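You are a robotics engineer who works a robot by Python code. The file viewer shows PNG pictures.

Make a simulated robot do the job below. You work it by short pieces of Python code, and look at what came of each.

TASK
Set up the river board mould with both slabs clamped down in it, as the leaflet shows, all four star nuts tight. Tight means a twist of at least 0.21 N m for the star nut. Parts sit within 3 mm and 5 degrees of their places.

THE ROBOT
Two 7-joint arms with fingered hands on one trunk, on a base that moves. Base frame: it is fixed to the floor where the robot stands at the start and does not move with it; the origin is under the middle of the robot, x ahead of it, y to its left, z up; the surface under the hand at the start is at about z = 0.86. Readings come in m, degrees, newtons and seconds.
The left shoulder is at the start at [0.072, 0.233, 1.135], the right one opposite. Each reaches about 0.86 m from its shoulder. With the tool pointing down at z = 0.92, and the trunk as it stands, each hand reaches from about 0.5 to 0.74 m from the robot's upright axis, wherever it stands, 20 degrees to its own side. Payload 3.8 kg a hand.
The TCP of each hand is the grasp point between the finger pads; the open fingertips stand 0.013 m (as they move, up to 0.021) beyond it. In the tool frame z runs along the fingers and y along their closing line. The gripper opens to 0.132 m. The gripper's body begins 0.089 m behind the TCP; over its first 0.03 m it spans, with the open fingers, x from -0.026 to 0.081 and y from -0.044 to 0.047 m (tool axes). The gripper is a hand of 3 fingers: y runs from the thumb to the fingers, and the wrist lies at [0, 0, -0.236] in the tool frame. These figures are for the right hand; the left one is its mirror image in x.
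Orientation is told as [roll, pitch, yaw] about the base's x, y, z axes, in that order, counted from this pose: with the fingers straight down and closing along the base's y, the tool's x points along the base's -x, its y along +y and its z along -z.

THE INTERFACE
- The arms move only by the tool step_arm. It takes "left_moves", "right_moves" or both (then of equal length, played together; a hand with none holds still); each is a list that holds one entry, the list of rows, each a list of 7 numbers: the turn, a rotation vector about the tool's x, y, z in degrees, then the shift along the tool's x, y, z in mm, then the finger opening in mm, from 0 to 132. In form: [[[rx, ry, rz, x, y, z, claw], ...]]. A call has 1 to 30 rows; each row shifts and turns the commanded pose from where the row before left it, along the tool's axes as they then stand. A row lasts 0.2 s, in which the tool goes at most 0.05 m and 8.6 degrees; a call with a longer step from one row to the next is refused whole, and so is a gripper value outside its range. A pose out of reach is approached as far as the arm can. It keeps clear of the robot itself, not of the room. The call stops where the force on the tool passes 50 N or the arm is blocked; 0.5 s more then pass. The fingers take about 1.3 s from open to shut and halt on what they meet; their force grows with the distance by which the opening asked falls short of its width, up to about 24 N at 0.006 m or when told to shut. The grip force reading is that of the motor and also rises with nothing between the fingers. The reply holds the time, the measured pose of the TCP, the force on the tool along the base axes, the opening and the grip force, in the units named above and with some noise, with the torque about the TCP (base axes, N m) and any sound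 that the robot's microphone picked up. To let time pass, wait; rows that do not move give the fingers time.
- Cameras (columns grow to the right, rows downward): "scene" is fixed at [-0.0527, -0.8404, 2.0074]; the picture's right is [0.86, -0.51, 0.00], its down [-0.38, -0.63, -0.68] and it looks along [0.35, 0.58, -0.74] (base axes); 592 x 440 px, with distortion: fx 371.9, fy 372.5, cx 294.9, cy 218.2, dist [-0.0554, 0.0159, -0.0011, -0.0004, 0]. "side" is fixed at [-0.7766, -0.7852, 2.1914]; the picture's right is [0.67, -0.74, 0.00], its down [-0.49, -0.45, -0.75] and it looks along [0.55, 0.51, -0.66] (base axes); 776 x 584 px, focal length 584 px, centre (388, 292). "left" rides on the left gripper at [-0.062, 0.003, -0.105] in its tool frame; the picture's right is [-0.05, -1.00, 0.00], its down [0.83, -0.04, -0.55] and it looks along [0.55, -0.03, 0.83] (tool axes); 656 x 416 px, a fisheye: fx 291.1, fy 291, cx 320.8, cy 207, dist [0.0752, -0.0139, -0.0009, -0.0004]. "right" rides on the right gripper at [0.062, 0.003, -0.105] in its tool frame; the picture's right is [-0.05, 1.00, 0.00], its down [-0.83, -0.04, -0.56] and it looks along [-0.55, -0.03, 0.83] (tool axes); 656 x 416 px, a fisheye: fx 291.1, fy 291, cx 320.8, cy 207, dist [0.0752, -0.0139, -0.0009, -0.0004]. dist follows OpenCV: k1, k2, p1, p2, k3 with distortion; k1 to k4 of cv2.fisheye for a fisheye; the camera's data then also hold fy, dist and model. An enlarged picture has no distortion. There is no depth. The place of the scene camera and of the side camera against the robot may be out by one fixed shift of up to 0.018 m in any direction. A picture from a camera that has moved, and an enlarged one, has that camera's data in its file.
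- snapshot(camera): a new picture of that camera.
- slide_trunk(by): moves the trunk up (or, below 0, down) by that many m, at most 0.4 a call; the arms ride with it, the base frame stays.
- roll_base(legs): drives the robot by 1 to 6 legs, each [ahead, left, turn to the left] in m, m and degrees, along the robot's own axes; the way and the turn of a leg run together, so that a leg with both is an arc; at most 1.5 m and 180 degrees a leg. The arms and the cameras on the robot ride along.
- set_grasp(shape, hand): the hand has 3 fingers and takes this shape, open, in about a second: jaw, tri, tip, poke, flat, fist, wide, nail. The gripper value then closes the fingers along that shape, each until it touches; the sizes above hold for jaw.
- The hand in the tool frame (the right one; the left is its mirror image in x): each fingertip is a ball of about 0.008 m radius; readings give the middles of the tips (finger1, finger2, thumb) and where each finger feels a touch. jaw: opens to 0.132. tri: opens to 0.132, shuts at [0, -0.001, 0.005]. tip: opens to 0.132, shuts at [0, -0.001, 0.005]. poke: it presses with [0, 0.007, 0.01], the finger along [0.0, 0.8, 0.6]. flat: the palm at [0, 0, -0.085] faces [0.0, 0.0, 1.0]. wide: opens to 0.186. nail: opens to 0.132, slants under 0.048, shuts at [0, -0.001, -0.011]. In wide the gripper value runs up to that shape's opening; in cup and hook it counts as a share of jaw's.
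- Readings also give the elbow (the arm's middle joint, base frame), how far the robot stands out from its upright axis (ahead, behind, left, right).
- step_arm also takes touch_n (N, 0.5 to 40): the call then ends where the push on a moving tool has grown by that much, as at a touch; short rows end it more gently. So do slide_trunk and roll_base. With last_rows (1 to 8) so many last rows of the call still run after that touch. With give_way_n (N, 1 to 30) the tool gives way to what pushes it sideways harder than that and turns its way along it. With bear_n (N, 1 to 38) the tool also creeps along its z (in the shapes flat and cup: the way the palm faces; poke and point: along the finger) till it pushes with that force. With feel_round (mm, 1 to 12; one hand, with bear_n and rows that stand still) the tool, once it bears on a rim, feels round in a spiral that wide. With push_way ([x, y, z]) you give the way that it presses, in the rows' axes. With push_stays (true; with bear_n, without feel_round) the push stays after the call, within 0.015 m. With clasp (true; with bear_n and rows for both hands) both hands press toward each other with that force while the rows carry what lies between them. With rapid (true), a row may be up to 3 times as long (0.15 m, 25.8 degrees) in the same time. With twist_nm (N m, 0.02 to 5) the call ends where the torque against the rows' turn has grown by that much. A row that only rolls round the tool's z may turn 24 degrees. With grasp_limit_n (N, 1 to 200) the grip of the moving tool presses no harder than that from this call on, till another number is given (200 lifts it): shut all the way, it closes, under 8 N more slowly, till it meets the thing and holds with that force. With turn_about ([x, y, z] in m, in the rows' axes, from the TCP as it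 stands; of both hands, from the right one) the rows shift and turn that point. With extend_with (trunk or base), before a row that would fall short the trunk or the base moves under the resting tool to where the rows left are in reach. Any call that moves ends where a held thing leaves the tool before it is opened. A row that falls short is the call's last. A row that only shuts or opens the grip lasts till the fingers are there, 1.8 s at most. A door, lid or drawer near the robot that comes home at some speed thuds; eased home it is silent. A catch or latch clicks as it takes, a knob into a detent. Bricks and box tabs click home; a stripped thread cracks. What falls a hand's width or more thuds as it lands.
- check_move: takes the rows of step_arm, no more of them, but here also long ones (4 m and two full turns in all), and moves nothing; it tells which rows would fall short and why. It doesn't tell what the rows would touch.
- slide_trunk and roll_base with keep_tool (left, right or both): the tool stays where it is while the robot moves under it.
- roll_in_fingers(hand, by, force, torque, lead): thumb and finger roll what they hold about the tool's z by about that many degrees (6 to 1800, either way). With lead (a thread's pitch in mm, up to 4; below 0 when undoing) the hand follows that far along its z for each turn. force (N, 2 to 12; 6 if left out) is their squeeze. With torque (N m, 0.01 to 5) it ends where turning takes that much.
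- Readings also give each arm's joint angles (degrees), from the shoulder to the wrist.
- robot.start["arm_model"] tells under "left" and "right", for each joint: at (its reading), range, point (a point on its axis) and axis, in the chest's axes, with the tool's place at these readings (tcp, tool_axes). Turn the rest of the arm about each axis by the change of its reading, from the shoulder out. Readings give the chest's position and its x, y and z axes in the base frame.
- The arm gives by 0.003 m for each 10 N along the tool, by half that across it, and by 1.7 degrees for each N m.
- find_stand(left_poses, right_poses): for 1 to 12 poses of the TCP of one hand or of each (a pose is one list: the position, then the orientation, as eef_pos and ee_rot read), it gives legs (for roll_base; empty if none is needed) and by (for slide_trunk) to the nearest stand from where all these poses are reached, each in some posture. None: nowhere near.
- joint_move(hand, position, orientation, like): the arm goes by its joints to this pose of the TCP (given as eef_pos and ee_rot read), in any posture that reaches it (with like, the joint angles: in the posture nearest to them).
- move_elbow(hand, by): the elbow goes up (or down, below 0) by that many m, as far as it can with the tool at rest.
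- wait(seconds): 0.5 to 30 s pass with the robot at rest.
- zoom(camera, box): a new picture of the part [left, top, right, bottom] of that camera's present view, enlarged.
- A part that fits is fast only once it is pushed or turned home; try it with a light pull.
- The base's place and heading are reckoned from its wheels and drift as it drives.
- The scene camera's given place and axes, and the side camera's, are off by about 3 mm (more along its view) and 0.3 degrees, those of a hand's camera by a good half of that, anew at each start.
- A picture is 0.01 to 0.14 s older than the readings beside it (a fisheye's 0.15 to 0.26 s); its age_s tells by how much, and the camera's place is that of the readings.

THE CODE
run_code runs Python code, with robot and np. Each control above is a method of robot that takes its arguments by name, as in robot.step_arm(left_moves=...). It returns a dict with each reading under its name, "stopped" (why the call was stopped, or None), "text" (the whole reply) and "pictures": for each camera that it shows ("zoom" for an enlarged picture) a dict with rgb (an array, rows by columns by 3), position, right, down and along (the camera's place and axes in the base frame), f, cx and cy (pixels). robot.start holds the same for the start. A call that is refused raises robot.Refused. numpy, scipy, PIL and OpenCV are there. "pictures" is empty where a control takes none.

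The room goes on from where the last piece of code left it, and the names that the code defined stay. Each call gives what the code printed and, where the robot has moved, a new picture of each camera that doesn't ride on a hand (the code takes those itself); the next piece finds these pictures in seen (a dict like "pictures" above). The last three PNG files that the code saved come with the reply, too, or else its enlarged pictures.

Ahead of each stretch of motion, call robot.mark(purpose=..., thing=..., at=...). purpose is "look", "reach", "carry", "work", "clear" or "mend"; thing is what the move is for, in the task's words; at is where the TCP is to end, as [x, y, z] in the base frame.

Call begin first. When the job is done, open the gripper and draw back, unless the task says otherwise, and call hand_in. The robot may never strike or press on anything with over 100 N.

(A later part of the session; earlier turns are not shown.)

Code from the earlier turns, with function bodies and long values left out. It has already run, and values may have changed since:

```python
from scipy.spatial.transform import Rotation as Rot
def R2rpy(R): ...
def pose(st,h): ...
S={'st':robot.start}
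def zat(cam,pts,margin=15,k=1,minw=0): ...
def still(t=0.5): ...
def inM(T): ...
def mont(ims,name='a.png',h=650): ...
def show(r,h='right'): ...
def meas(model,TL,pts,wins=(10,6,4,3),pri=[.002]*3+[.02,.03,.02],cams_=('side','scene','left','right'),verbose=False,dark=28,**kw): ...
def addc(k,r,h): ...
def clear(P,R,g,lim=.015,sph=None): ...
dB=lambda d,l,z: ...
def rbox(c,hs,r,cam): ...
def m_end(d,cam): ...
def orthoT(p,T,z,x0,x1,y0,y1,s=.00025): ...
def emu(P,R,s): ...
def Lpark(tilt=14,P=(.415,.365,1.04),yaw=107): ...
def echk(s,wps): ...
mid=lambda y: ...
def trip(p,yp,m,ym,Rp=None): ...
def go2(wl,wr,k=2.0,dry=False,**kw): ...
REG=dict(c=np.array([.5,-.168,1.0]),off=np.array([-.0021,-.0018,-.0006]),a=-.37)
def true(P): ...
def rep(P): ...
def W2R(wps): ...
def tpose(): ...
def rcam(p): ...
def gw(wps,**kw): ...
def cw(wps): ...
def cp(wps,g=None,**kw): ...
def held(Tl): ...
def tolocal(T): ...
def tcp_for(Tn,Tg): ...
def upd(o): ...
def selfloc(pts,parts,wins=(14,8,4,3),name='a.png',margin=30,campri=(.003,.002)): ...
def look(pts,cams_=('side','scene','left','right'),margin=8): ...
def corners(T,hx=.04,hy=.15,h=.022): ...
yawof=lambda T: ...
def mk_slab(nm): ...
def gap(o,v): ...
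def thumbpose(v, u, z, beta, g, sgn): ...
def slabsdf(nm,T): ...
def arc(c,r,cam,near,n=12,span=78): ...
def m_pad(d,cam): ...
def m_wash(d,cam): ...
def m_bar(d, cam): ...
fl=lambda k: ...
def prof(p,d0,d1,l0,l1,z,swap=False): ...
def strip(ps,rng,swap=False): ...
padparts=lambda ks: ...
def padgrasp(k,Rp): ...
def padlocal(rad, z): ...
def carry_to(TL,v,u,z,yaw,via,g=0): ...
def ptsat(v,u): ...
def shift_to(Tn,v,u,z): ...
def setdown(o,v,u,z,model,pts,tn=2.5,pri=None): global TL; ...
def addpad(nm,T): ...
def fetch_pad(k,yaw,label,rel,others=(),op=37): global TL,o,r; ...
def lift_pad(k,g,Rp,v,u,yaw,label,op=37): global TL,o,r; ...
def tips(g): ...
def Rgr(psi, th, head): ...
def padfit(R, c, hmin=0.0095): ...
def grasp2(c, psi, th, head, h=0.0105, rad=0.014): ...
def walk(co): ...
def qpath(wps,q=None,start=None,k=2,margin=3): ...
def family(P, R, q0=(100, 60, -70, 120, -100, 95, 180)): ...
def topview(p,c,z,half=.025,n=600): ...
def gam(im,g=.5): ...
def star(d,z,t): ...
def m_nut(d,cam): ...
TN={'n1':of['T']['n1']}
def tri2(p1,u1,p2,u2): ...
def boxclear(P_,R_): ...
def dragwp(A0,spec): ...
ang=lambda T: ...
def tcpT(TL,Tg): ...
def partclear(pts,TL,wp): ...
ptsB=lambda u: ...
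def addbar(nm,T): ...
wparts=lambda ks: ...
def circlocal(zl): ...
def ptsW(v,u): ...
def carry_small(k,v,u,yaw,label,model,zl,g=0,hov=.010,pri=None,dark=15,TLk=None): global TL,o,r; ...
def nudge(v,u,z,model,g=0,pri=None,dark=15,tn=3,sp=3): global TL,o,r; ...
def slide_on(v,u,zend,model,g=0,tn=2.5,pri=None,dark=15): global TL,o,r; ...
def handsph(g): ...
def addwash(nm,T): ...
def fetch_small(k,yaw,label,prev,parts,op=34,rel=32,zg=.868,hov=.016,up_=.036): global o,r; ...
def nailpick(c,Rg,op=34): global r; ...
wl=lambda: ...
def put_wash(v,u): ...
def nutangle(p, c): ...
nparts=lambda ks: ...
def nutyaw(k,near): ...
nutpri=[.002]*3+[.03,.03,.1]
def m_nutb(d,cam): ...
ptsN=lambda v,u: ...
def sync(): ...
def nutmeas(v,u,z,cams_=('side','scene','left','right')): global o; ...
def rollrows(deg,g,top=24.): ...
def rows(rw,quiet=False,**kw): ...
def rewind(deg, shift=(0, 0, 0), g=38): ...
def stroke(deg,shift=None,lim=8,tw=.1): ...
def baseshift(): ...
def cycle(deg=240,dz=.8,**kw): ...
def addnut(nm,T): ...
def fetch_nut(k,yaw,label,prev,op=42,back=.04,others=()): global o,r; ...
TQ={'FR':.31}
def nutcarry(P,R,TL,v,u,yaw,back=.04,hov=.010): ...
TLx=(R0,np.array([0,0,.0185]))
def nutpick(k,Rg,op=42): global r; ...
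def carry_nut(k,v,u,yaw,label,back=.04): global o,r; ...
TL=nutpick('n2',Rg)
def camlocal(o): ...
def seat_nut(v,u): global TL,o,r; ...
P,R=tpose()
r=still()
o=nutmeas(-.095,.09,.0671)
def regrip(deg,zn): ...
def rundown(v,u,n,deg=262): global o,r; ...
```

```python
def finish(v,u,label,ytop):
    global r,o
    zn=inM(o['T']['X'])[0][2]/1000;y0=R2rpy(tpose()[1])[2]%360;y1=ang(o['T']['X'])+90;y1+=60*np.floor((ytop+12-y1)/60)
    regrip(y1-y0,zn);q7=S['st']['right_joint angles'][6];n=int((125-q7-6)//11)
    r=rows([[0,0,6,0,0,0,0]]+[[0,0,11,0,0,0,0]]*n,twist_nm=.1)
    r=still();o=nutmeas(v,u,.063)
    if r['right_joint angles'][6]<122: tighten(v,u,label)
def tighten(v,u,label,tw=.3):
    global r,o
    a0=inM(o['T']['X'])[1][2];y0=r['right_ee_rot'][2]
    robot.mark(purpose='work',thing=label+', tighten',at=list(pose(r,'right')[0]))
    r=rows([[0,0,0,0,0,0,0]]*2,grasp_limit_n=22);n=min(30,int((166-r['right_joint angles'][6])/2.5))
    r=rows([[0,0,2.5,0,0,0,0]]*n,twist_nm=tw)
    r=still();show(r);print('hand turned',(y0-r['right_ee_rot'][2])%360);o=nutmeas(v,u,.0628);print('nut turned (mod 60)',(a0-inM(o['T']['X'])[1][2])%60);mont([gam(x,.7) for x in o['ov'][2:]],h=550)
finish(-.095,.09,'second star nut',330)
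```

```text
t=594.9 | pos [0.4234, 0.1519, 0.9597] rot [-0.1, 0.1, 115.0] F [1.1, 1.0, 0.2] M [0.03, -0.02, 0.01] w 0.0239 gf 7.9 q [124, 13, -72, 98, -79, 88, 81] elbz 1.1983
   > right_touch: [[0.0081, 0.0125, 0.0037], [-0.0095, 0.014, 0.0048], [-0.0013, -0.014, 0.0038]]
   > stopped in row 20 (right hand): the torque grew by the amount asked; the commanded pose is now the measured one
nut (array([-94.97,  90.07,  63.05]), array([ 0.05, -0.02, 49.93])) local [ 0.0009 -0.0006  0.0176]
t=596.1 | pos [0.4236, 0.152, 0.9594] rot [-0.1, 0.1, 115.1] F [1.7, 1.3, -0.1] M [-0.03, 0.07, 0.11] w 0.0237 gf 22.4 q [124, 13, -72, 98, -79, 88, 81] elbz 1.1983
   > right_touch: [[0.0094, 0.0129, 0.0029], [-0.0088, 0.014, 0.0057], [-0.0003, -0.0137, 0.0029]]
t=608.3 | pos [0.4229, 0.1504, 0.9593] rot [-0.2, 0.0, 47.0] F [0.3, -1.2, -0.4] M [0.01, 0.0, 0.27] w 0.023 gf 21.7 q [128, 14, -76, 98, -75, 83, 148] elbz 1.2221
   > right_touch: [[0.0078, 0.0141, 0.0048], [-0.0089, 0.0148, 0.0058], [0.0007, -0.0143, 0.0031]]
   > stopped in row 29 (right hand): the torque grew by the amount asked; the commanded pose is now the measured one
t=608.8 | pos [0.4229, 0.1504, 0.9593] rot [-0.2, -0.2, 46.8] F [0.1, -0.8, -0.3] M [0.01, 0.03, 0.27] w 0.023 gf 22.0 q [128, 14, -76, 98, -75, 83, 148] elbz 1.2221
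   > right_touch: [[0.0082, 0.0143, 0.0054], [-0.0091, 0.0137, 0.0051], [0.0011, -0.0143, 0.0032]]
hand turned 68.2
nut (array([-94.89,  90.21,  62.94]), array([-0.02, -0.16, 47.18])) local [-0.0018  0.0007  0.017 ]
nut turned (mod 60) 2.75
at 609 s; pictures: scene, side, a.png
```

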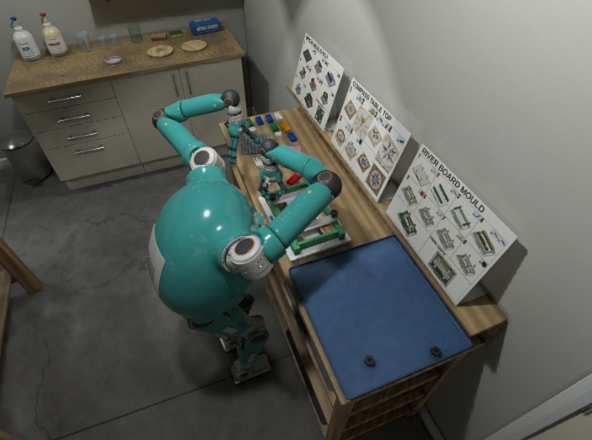

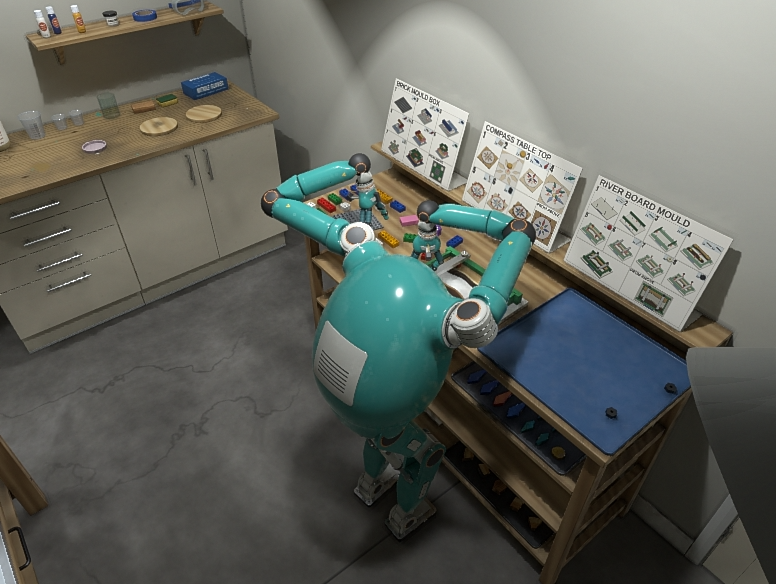

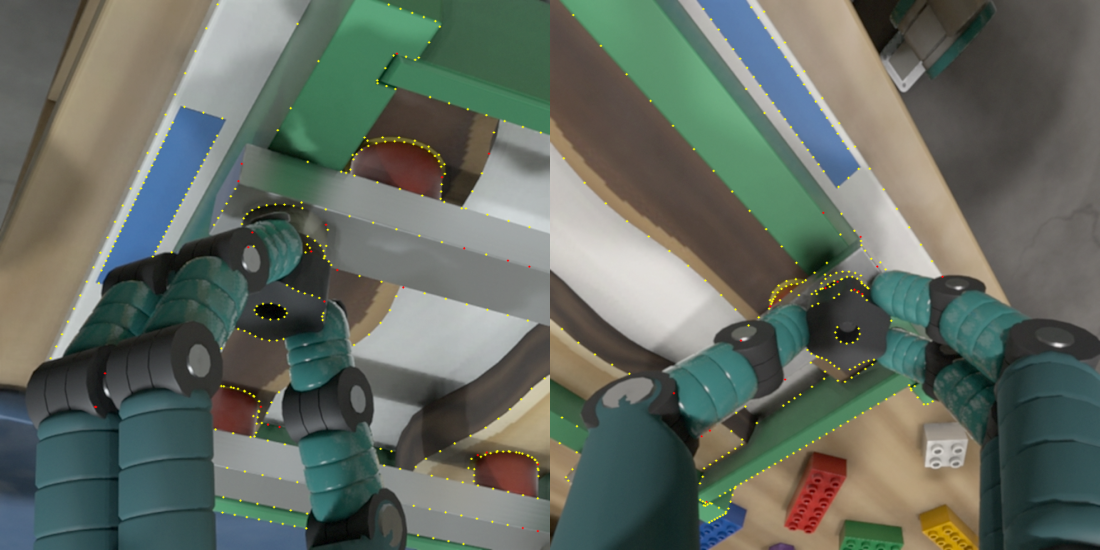

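```python
addnut('nNL',o['T']['X']);TQ['NL']=.27
Rg=fetch_nut('n4',ang(TN['n4'])+30,'third star nut','second star nut',op=44,back=.05)
P,R=tpose();print(clear(P,R,44,.03),clear(np.r_[TN['n4'][1][:2],.8825],R,44,.03))
```

```text
(28, 'every row is in reach') {'nNL': (4.2, 0), 'n4': (5.0, 27), 'rim': (3.1, 27), 'shelf': (10.8, 27), 'floor': (3.5, 27)}
t=610.0 | pos [0.423, 0.1505, 0.9594] rot [-0.3, -0.2, 46.3] F [0.0, 0.1, -0.5] M [0.01, 0.02, -0.01] w 0.0384 gf 0.0 q [128, 14, -77, 98, -75, 83, 149] elbz 1.2219
t=616.1 | pos [0.5729, -0.6548, 0.907] rot [0.5, 0.2, 83.1] F [-0.1, -0.1, 0.9] M [0.02, 0.02, -0.01] w 0.0435 gf 0.1 q [91, 85, -77, 46, -76, 86, -16] elbz 1.1577
   err mm [-0.2 -1.3  1.1] deg [-0.14  0.52 -0.14]
 v0 n4 n=70 in=70 med=0.20;
 cam right [-1.4 -1.6 -2.5] [-0.    0.   -0.01]
off [-3.4 -5.  -1.8]
[-0.0015 -0.003   0.0229]
{'shelf': 11.0, 'floor': 26.5, 'n4': 13.8, 'rim': 17.5} {'shelf': 10.0, 'floor': 3.6, 'n4': 5.0, 'rim': 3.2}
at 617 s; pictures: scene, side, a.png
```

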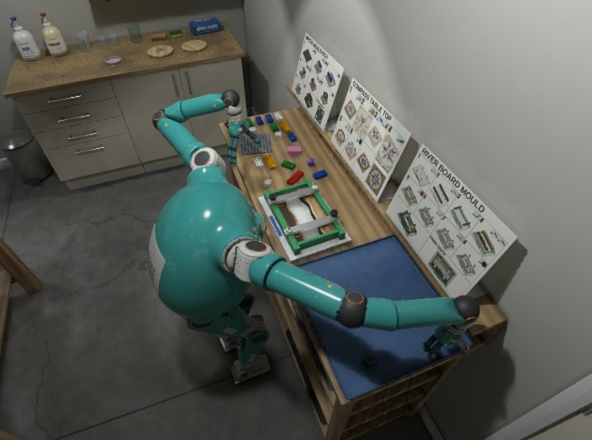

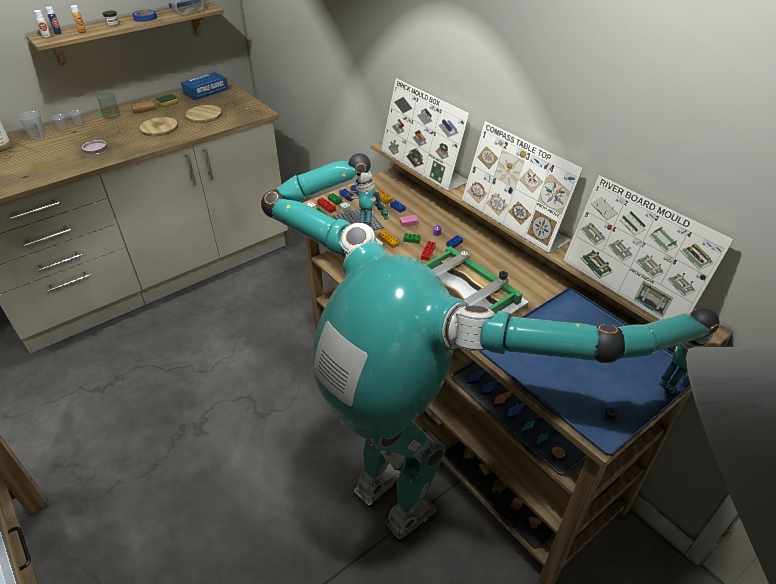

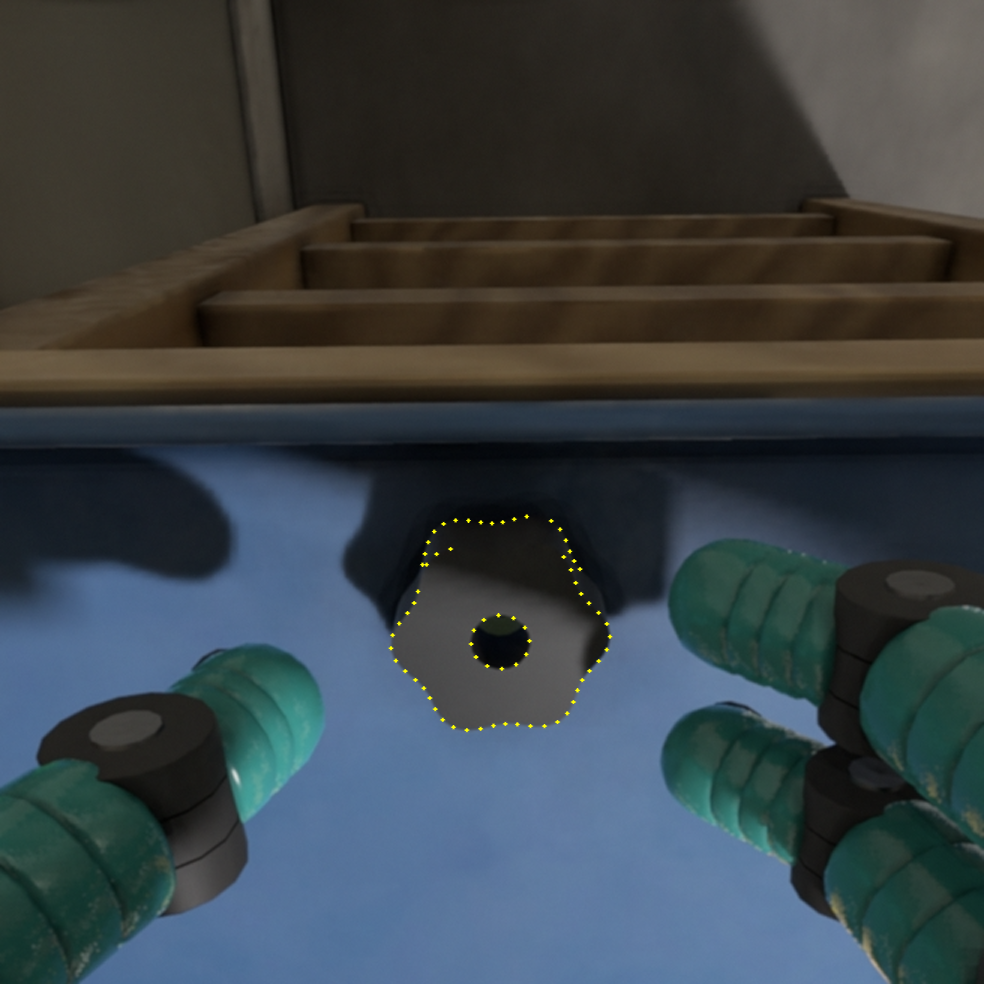

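```python
REG['off'][2]=-.001
TL=nutpick('n4',Rg,op=44);print(TL[1])
carry_nut('n4',.095,.09,300,'third star nut',back=.06)
```

```text
t=618.3 | pos [0.5737, -0.6509, 0.884] rot [0.2, -0.3, 83.5] F [-0.5, -0.1, 0.3] M [-0.01, 0.03, -0.02] w 0.0435 gf 0.1 q [88, 85, -77, 48, -74, 83, -16] elbz 1.1526
   err mm [-0.2  0.9  0.5] deg [0.32 0.16 0.26]
t=619.8 | pos [0.5737, -0.651, 0.8841] rot [0.2, -0.3, 83.5] F [-0.3, 0.1, -0.6] M [-0.01, 0.01, 0.0] w 0.0242 gf 7.8 q [88, 85, -77, 48, -74, 83, -16] elbz 1.1526
   > right_touch: [[0.0102, 0.0158, 0.0058], [-0.0072, 0.0131, 0.0047], [0.0026, -0.013, 0.0042]]
[-0.0002  0.0008  0.0006] [[0.0121, 0.0222, 0.0052], [-0.0119, 0.0174, 0.0044], [0.0001, -0.0207, 0.0046]]
[0.0006 0.0003 0.0191]
{'shelf': (11.5, 0), 'floor': (4.9, 0), 'rim': (4.4, 0)} {'floor': (0.9, 0), 'studs': (9.0, 32)}
t=627.2 | pos [0.6125, 0.1284, 0.9818] rot [0.2, -0.3, -59.6] F [0.1, -0.9, -0.3] M [-0.02, -0.01, -0.01] w 0.0237 gf 7.9 q [121, 11, -68, 60, -86, 97, -140] elbz 1.1763
   > right_touch: [[0.0094, 0.0161, 0.0046], [-0.0068, 0.0119, 0.0052], [0.0015, -0.0125, 0.0039]]
   err mm [-0.9 -0.1 -3.3] deg [-0.16 -0.32  0.03]
part in mould (array([95.35, 95.75, 82.01]), array([ -0.22,  -1.09, -82.71]))
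[0.0043 0.0008 0.0201]
at 628 s; pictures: scene, side, t.png, a.png
```

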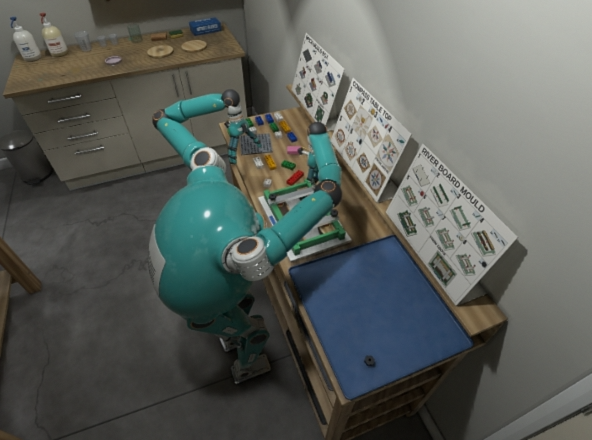

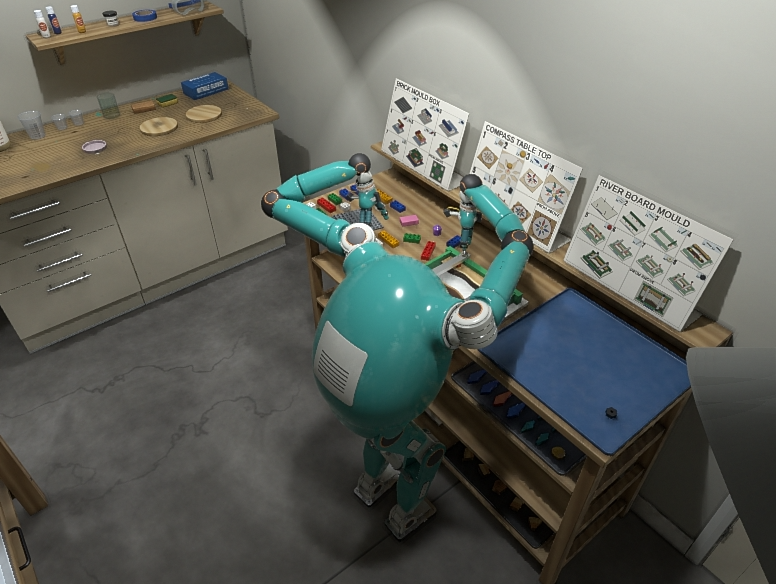

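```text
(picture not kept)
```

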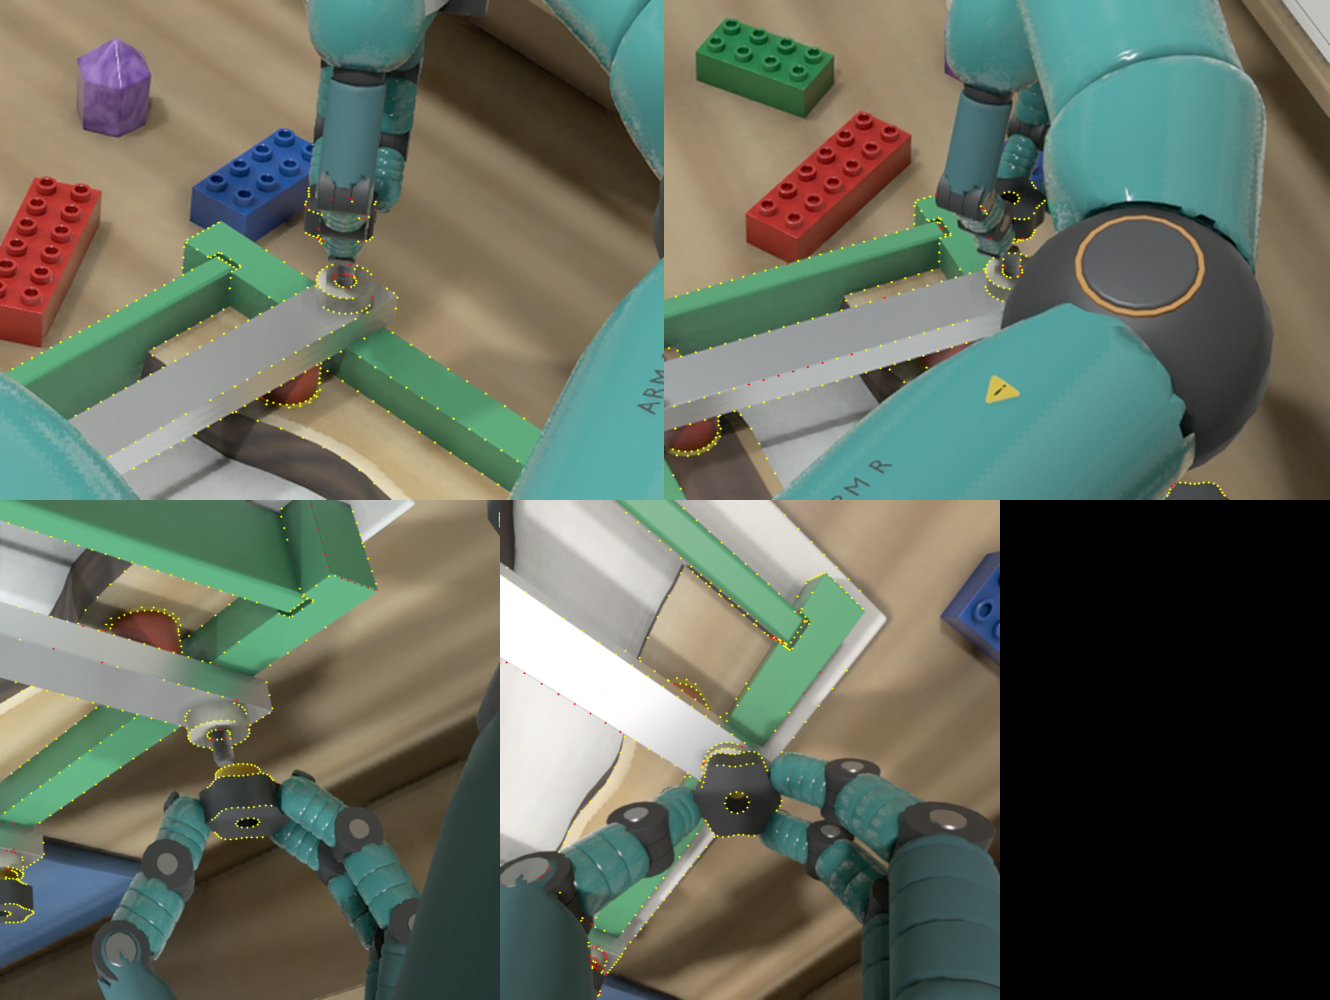

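```python
seat_nut(.095,.09)
```

```text
t=629.0 | pos [0.6111, 0.1225, 0.9771] rot [0.1, -0.2, -59.7] F [-0.5, -0.5, -0.5] M [0.01, 0.04, 0.02] w 0.0233 gf 8.6 q [120, 12, -68, 62, -86, 97, -139] elbz 1.1703
   > right_touch: [[0.0102, 0.0142, 0.0049], [-0.0068, 0.0116, 0.0057], [0.0019, -0.0132, 0.0041]]
   err mm [-0.2 -0.1 -0.8] deg [ 0.04  0.14 -0.1 ]
part in mould (array([95.35, 90.95, 78.2 ]), array([ -0.3 ,  -0.98, -82.69]))
[0.0042 0.0026 0.0193] [0.0042 0.0026 0.0193]
t=631.7 | pos [0.6111, 0.1231, 0.9665] rot [0.2, -0.2, -59.7] F [-0.3, 0.4, 1.5] M [0.01, 0.01, -0.07] w 0.0232 gf 8.1 q [119, 12, -69, 63, -87, 96, -139] elbz 1.17
   > right_touch: [[0.0095, 0.0147, 0.0043], [-0.0075, 0.0123, 0.0045], [0.0016, -0.0126, 0.0043]]
   > stopped in row 8 (right hand): the force on the tool changed by as much as was asked; the commanded pose now lies on the row's line, as far along as the tool got
part in mould (array([95.2 , 90.18, 68.12]), array([ -0.2 ,   0.16, -82.68]))
[0.0041 0.0031 0.0192] [0.0041 0.0031 0.0192]
at 632 s; pictures: scene, side, t.png, a.png
```

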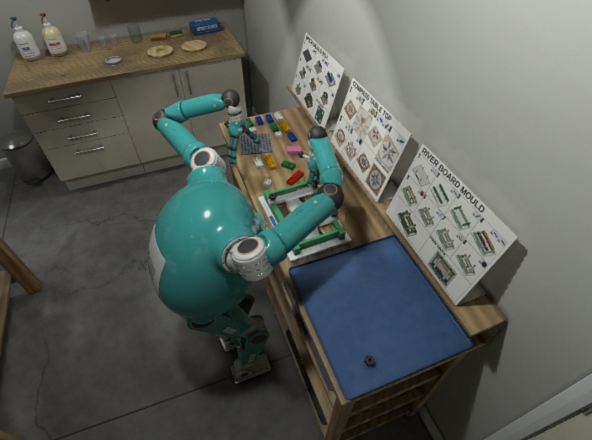

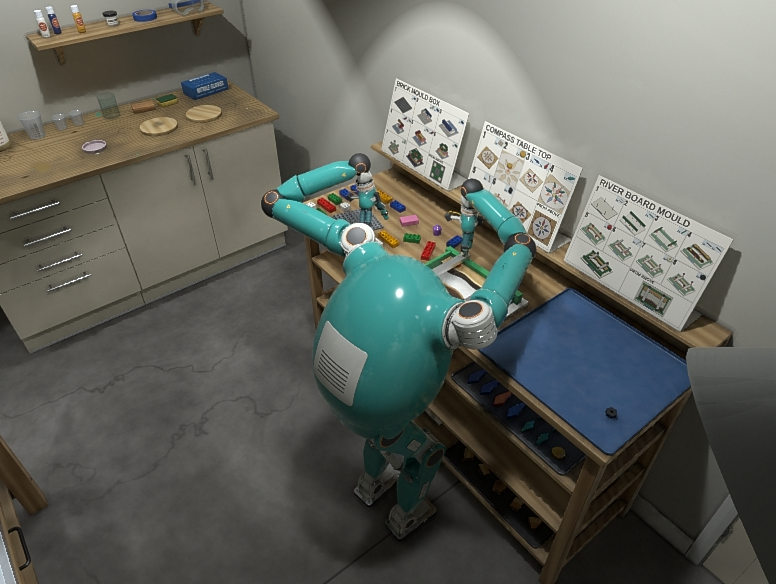

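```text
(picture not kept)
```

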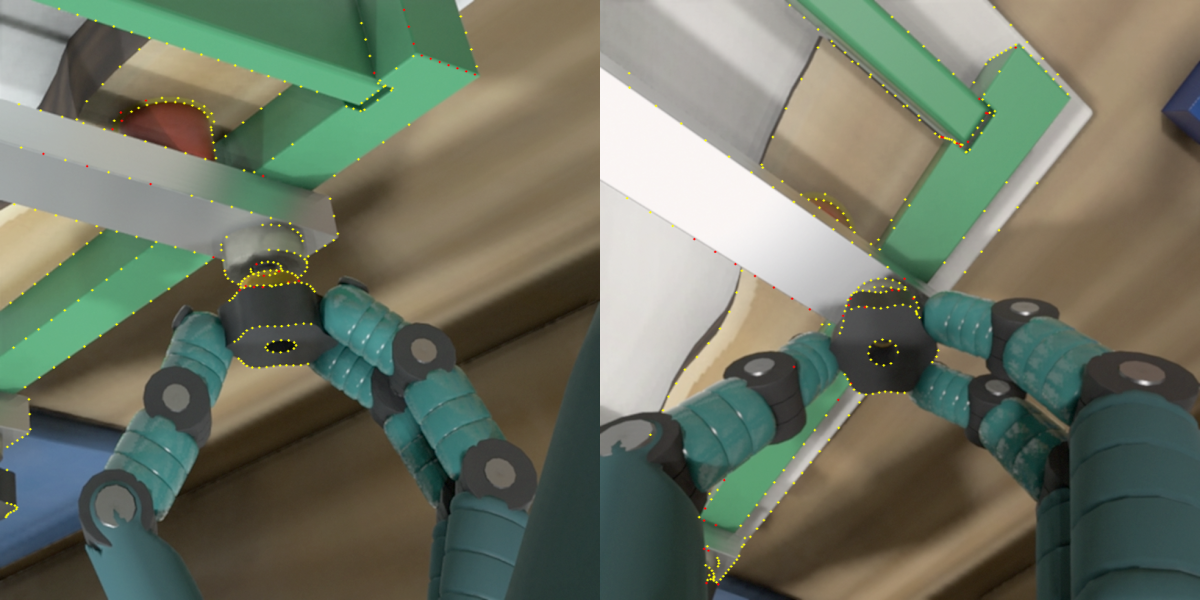

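```python
P,R=tpose();ecc=np.array([.0036,.0022,0.])
robot.mark(purpose='work',thing='third star nut, screw down',at=list(rep(P-[0,0,.005])))
r=rows([[0,0,5,0,0,0,0]]+[[0,0,8.5,0,0,0,0]]*28+[[0,0,5,0,0,0,0]],bear_n=2,twist_nm=.12,turn_about=[float(a) for a in ecc])
r=still();show(r);print(r['right_fingertips']);o=nutmeas(.095,.09,.0672);mont([gam(v,.7) for v in o['ov'][2:]],h=500)
```

```text
t=638.6 | pos [0.6155, 0.1287, 0.9654] rot [-0.1, 0.0, 52.2] F [0.1, 1.9, 1.2] M [0.02, 0.06, 0.03] w 0.0238 gf 8.6 q [123, 12, -75, 60, -80, 92, 106] elbz 1.1847
   > right_touch: [[0.01, 0.0159, 0.0037], [-0.0062, 0.0122, 0.0055], [0.0022, -0.0125, 0.0043]]
t=639.1 | pos [0.6155, 0.1287, 0.9654] rot [-0.1, 0.0, 52.2] F [-1.0, 1.6, 2.7] M [-0.03, 0.01, 0.04] w 0.0238 gf 7.4 q [123, 12, -75, 60, -80, 92, 106] elbz 1.1847
   > right_touch: [[0.0097, 0.0165, 0.0044], [-0.0066, 0.0115, 0.0051], [0.0016, -0.0125, 0.0043]]
[[0.0116, 0.0216, 0.0029], [-0.0124, 0.0166, 0.0053], [-0.0006, -0.019, 0.0039]]
nut (array([94.97, 90.15, 67.28]), array([ 0.18,  0.46, 31.14])) local [0.0033 0.0021 0.0178]
at 639 s; pictures: scene, side, a.png
```

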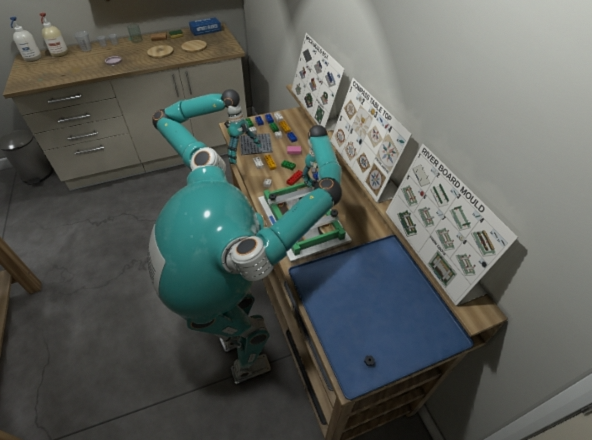

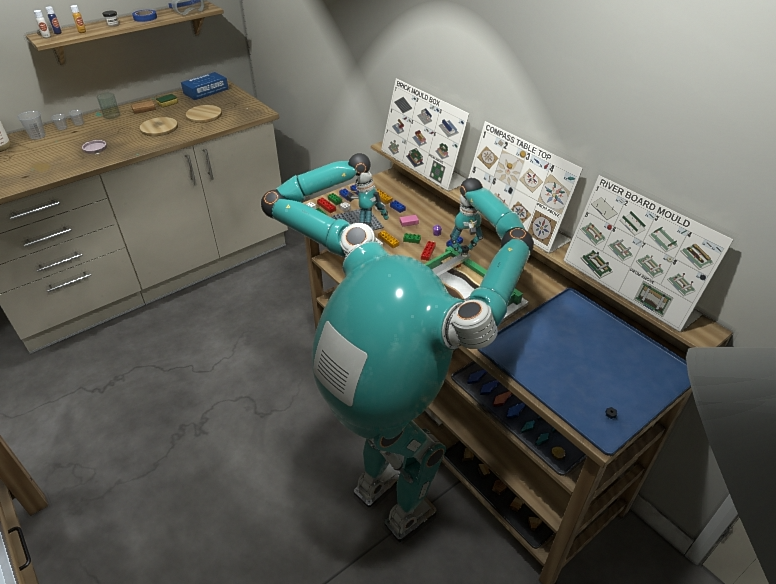

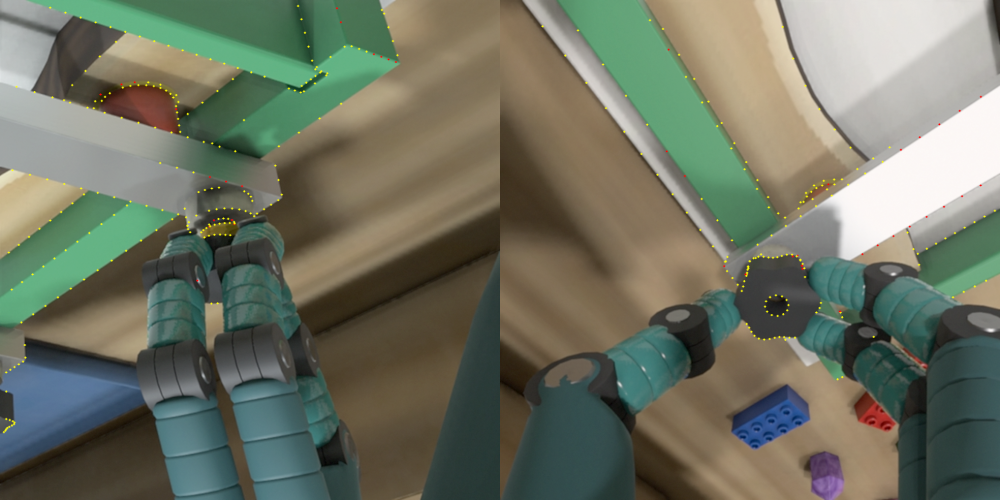

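```python
def regrip(deg,zn,shift=None):
    rw=[[0,0,0,0,0,0,38]]+([[0,0,-5.,float(shift[0]),float(shift[1]),0,38]]+rollrows(-deg+5,38) if shift is not None else rollrows(-deg,38))
    t=robot.check_move(right_moves=[rw])['text'].split('\n')[0];assert 'every row' in t,t
    r=rows(rw,quiet=True);assert not r['stopped']
    dz=float(np.clip((tpose()[0][2]-.88-zn-.017)*1000,-2,3))
    r=rows([[0,0,0,0,0,dz,32],[0,0,0,0,0,0,0]],grasp_limit_n=8,quiet=True);assert not r['stopped']
    assert .018<r['right_grip_width']<.031
def rundown(v,u,n,deg=272,shift=None):
    global r,o
    zn=inM(o['T']['X'])[0][2]/1000
    for i in range(n):
        regrip(S['st']['right_joint angles'][6]+142,zn,shift if i==0 else None);r=rows(rollrows(deg,0),twist_nm=.1);zn-=.00125*deg/365
        if r['stopped'] or np.hypot(*r['right_force'][:2])>9: break
    r=still();o=nutmeas(v,u,zn);mont([gam(x,.7) for x in o['ov'][2:]],h=500)
rundown(.095,.09,4,shift=(3.3,2.0))
```

```text
t=648.5 | pos [0.6109, 0.1271, 0.9644] rot [-0.2, 0.0, 29.1] F [-1.1, -0.7, 0.3] M [-0.01, 0.0, 0.03] w 0.0223 gf 8.1 q [124, 13, -76, 62, -79, 91, 131] elbz 1.1856
   > right_touch: [[0.0079, 0.0139, 0.0046], [-0.0088, 0.0127, 0.0068], [0.0014, -0.0152, 0.004]]
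t=657.6 | pos [0.6104, 0.1269, 0.9645] rot [-0.3, 0.3, 30.1] F [2.7, -1.4, -0.3] M [-0.01, 0.0, 0.04] w 0.026 gf 6.5 q [124, 13, -76, 61, -79, 92, 130] elbz 1.1897
   > right_touch: [[0.0079, 0.0142, 0.0039], [-0.0096, 0.013, 0.0046], [0.0017, -0.0151, 0.0042]]
t=665.9 | pos [0.6109, 0.1274, 0.9623] rot [-0.1, 0.2, 30.1] F [-2.6, 0.9, -0.3] M [0.02, 0.03, 0.05] w 0.0222 gf 7.6 q [122, 12, -75, 61, -80, 92, 130] elbz 1.1846
   > right_touch: [[0.0077, 0.0119, 0.005], [-0.0092, 0.012, 0.0053], [-0.0003, -0.0143, 0.0034]]
t=674.5 | pos [0.6112, 0.1281, 0.961] rot [-0.3, -0.1, 30.3] F [0.8, 3.4, -1.0] M [0.06, 0.0, 0.03] w 0.022 gf 7.9 q [122, 12, -75, 62, -81, 92, 130] elbz 1.1823
   > right_touch: [[0.0078, 0.0121, 0.0069], [-0.0088, 0.0112, 0.0049], [-0.0001, -0.0143, 0.0038]]
nut (array([95.14, 90.4 , 63.53]), array([ 0.16,  0.21, 25.31])) local [ 0.0006 -0.0018  0.0182]
at 675 s; pictures: scene, side, a.png
```

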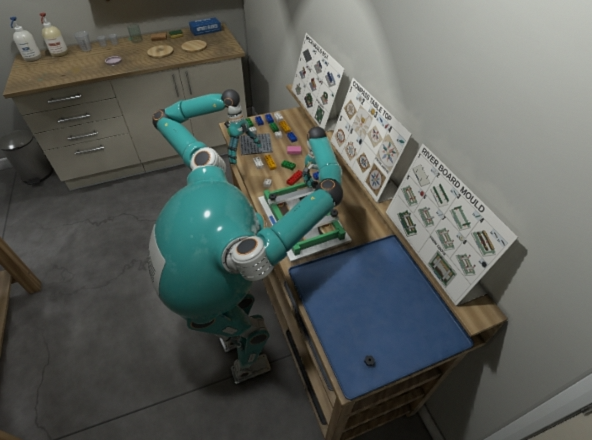

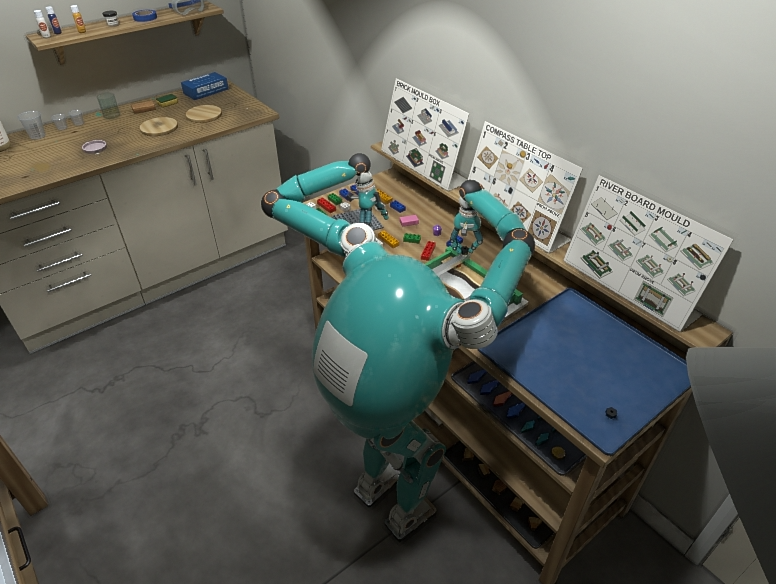

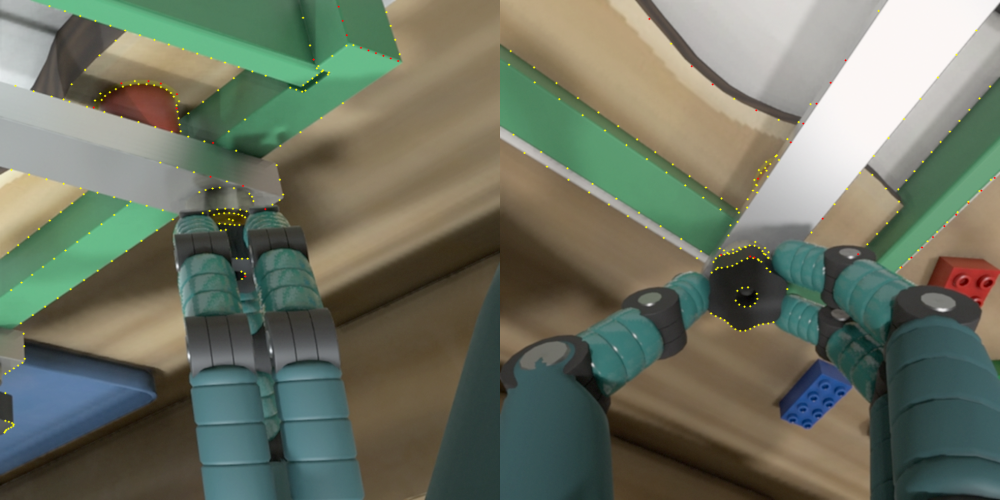

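```python
finish(.095,.09,'third star nut',300)
```

```text
t=685.4 | pos [0.6101, 0.1269, 0.9589] rot [0.1, 0.5, 86.7] F [-0.9, -0.9, 0.4] M [-0.01, 0.02, 0.03] w 0.0249 gf 8.2 q [121, 12, -73, 62, -83, 93, 73] elbz 1.1756
   > right_touch: [[0.0076, 0.0117, 0.0053], [-0.009, 0.0126, 0.0048], [0.0001, -0.0162, 0.0031]]
   > stopped in row 20 (right hand): the torque grew by the amount asked; the commanded pose is now the measured one
nut (array([94.96, 90.13, 63.01]), array([-0.03,  0.21, 20.22])) local [-0.0011 -0.0016  0.0166]
t=686.6 | pos [0.6102, 0.1268, 0.9587] rot [0.1, 0.5, 86.8] F [-0.5, 1.1, 0.5] M [-0.03, 0.06, 0.06] w 0.0239 gf 22.3 q [121, 12, -73, 62, -83, 93, 73] elbz 1.1723
   > right_touch: [[0.0093, 0.0113, 0.0045], [-0.0086, 0.0121, 0.0049], [0.0002, -0.0164, 0.0027]]
t=692.7 | pos [0.6098, 0.1273, 0.9588] rot [-0.1, 0.3, 47.6] F [-0.7, 1.2, 0.3] M [0.01, 0.07, 0.28] w 0.0228 gf 22.2 q [121, 12, -74, 62, -82, 92, 113] elbz 1.1811
   > right_touch: [[0.0087, 0.0113, 0.005], [-0.0092, 0.0121, 0.0051], [0.0004, -0.0159, 0.0035]]
   > stopped in row 17 (right hand): the torque grew by the amount asked; the commanded pose is now the measured one
t=693.2 | pos [0.6097, 0.1273, 0.9588] rot [0.0, 0.3, 47.4] F [0.5, 1.7, -1.0] M [0.03, 0.03, 0.26] w 0.0228 gf 22.0 q [121, 12, -74, 62, -82, 92, 113] elbz 1.1811
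   > right_touch: [[0.0076, 0.0105, 0.0048], [-0.0089, 0.012, 0.0045], [0.0007, -0.0161, 0.0033]]
hand turned 39.4
nut (array([94.93, 90.06, 62.99]), array([ 0.13,  0.13, 46.61])) local [-0.0013 -0.0013  0.0166]
nut turned (mod 60) 33.61
at 693 s; pictures: scene, side, a.png
```

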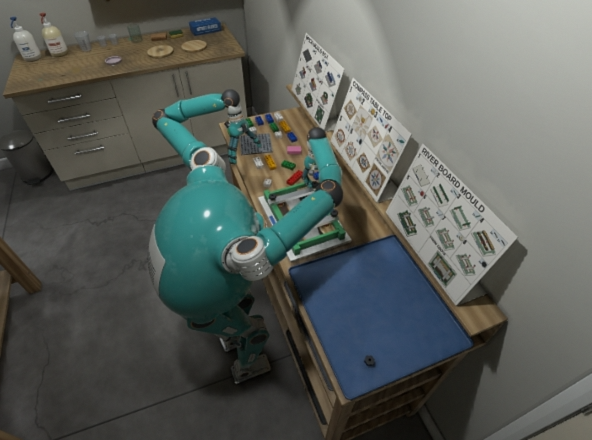

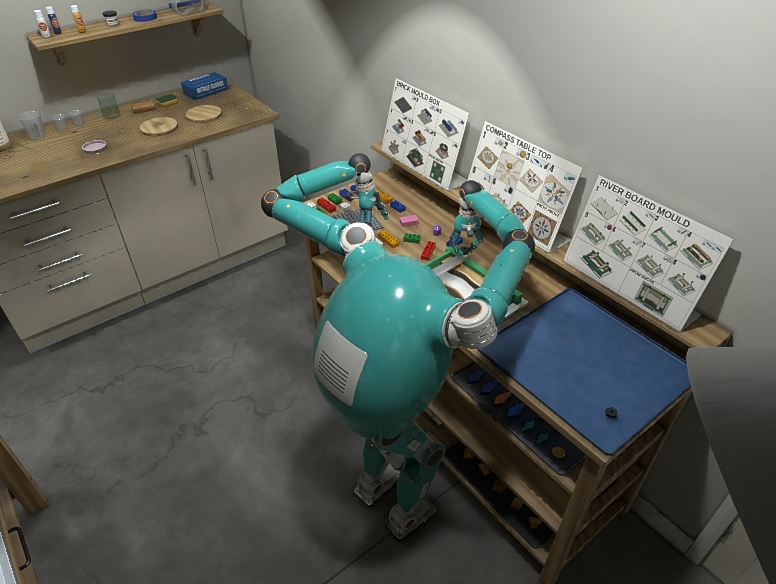

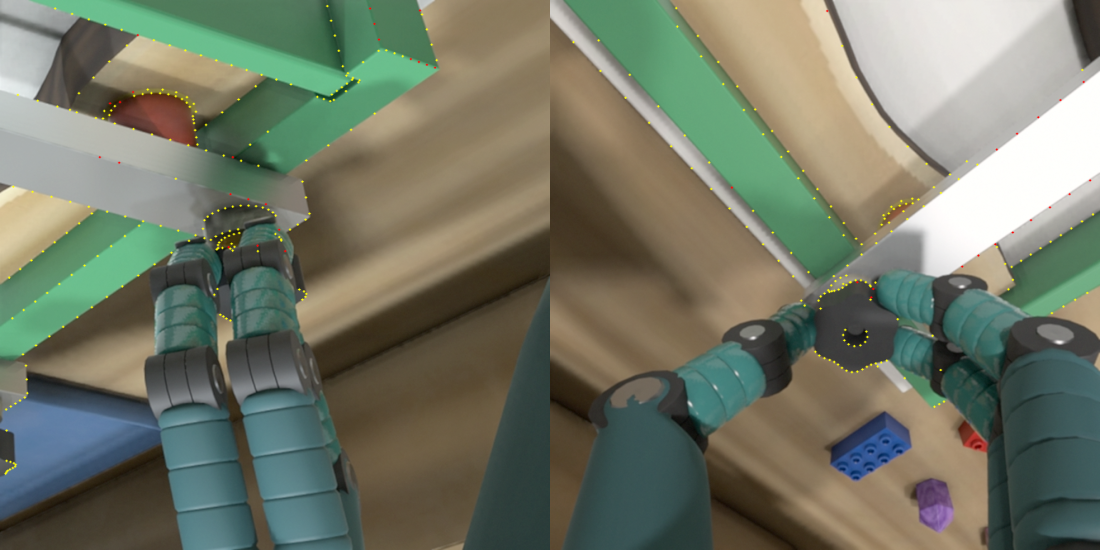

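```python
addnut('nFL',o['T']['X']);TQ['FL']=.27
Rg=fetch_nut('n3',nutyaw('n3',90),'fourth star nut','third star nut',back=0.0)
```

```text
(25, 'every row is in reach') {'wFL': (11.4, 0), 'nFL': (2.3, 0), 'n3': (4.0, 24), 'floor': (3.5, 24)}
t=694.4 | pos [0.61, 0.1271, 0.9587] rot [-0.2, 0.3, 47.0] F [0.5, -0.5, -0.2] M [0.01, -0.02, 0.0] w 0.0367 gf 0.1 q [121, 12, -74, 62, -82, 92, 113] elbz 1.1811
t=699.7 | pos [0.3771, -0.57, 0.9037] rot [0.3, 0.0, 90.6] F [-0.1, 0.1, 0.3] M [-0.01, 0.03, -0.04] w 0.0406 gf 0.0 q [80, 127, -82, 109, -69, 66, -7] elbz 1.2538
   err mm [ 2.4 -1.  -2. ] deg [-0.    0.3   0.07]
 v0 n3 n=79 in=76 med=0.18;
 cam right [-0.4 -1.3 -0.9] [-0.  0. -0.]
off [-2.  -4.3 -0.1]
[ 0.002  -0.0023  0.0211]
at 700 s; pictures: scene, side, a.png
```

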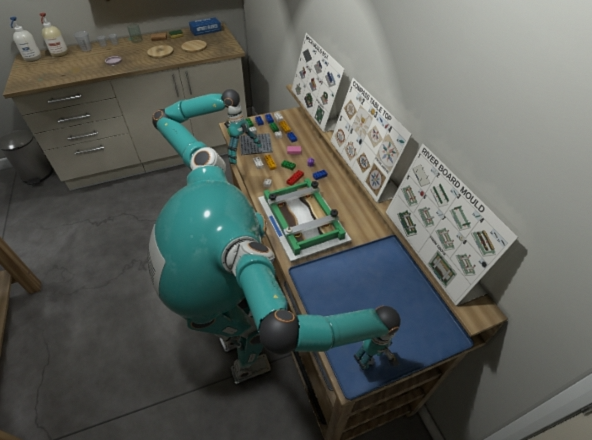

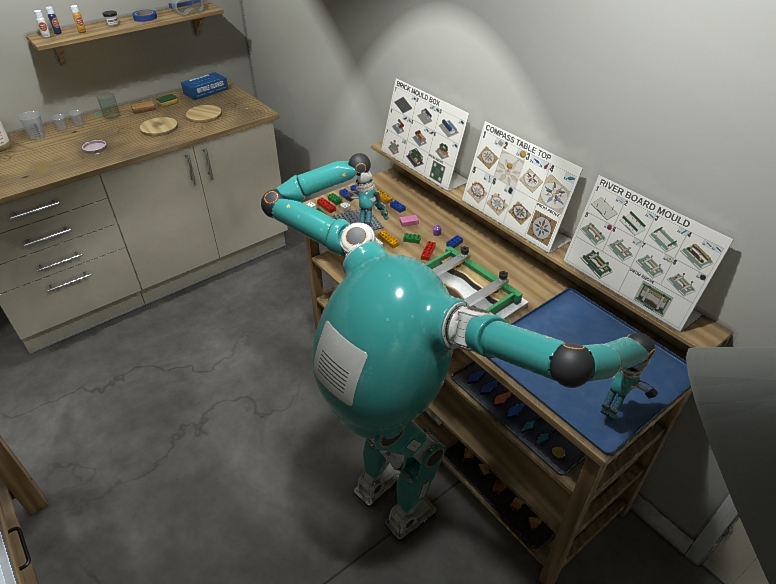

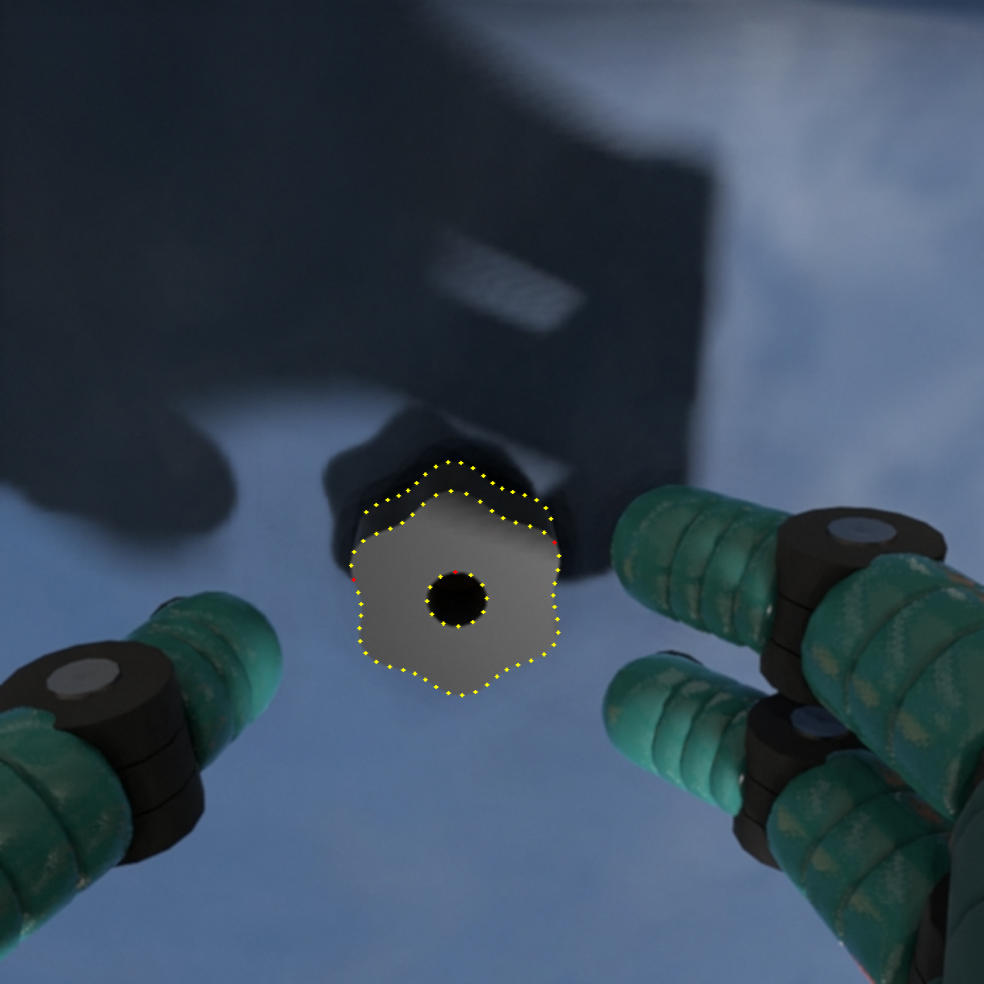

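```python
def nutpick(k,Rg,op=42):
    global r
    Pg=np.r_[TN[k][1][:2],.864+.0135+.005]-Rg@[-.0012,-.0003,0]
    r=gw([(Pg+[0,0,.01],Rg,op,5),(Pg,Rg,op,4)],k=1,touch_n=3);assert not r['stopped']
    r=rows([[0,0,0,0,0,0,0]]*2,grasp_limit_n=8);P,R=tpose();print(P-Pg,r['right_fingertips'])
    assert .019<r['right_grip_width']<.030
    L=R.T@(TN[k][1]-P);return (R.T@TN[k][0],np.r_[circlocal(0)[1][:2],L[2]])
Pg=np.r_[TN['n3'][1][:2],.8825];wp,Ph=nutcarry(Pg,Rg,TLx,-.095,-.09,332,-.06);c=cw([(Pg,Rg,0)]+wp);print(c);assert 'every' in c[1]
TL=nutpick('n3',Rg);print(TL[1])
carry_nut('n3',-.095,-.09,332,'fourth star nut',back=-.06)
```

```text
(36, 'every row is in reach')
t=701.8 | pos [0.3749, -0.5694, 0.8841] rot [-0.3, 0.0, 90.6] F [0.7, 0.0, 0.6] M [-0.01, -0.02, 0.0] w 0.0406 gf 0.0 q [81, 126, -86, 110, -71, 62, -6] elbz 1.2485
   err mm [ 0.2 -0.5  1.5] deg [ 0.   -0.3   0.07]
t=703.2 | pos [0.3749, -0.5694, 0.8841] rot [-0.3, 0.0, 90.6] F [-0.8, -0.5, -0.7] M [0.02, 0.03, 0.01] w 0.0236 gf 6.0 q [81, 126, -86, 110, -71, 62, -6] elbz 1.2485
   > right_touch: [[0.0074, 0.0138, 0.005], [-0.008, 0.0137, 0.006], [-0.0004, -0.0147, 0.0034]]
[ 0.0001 -0.0005  0.0015] [[0.0122, 0.0197, 0.0051], [-0.0121, 0.019, 0.0055], [0.0004, -0.0213, 0.0044]]
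[0.0006 0.0008 0.02  ]
{'floor': (5.7, 0)} {'floor': (1.0, 0), 'studs': (9.0, 34)}
t=710.9 | pos [0.3991, -0.0266, 0.9852] rot [0.3, 0.0, -27.4] F [-0.5, -0.1, 0.1] M [-0.01, -0.01, -0.02] w 0.023 gf 7.5 q [109, 39, -56, 131, -75, 100, -130] elbz 1.164
   > right_touch: [[0.0071, 0.0147, 0.0043], [-0.0079, 0.014, 0.0064], [0.0002, -0.0132, 0.0037]]
   err mm [-1.4 -0.1  0.1] deg [ 0.27 -0.14  0.23]
part in mould (array([-93.98, -88.02,  85.62]), array([ -0.31,   0.25, -81.64]))
[-0.0011  0.0023  0.0199]
at 711 s; pictures: scene, side, t.png, a.png
```

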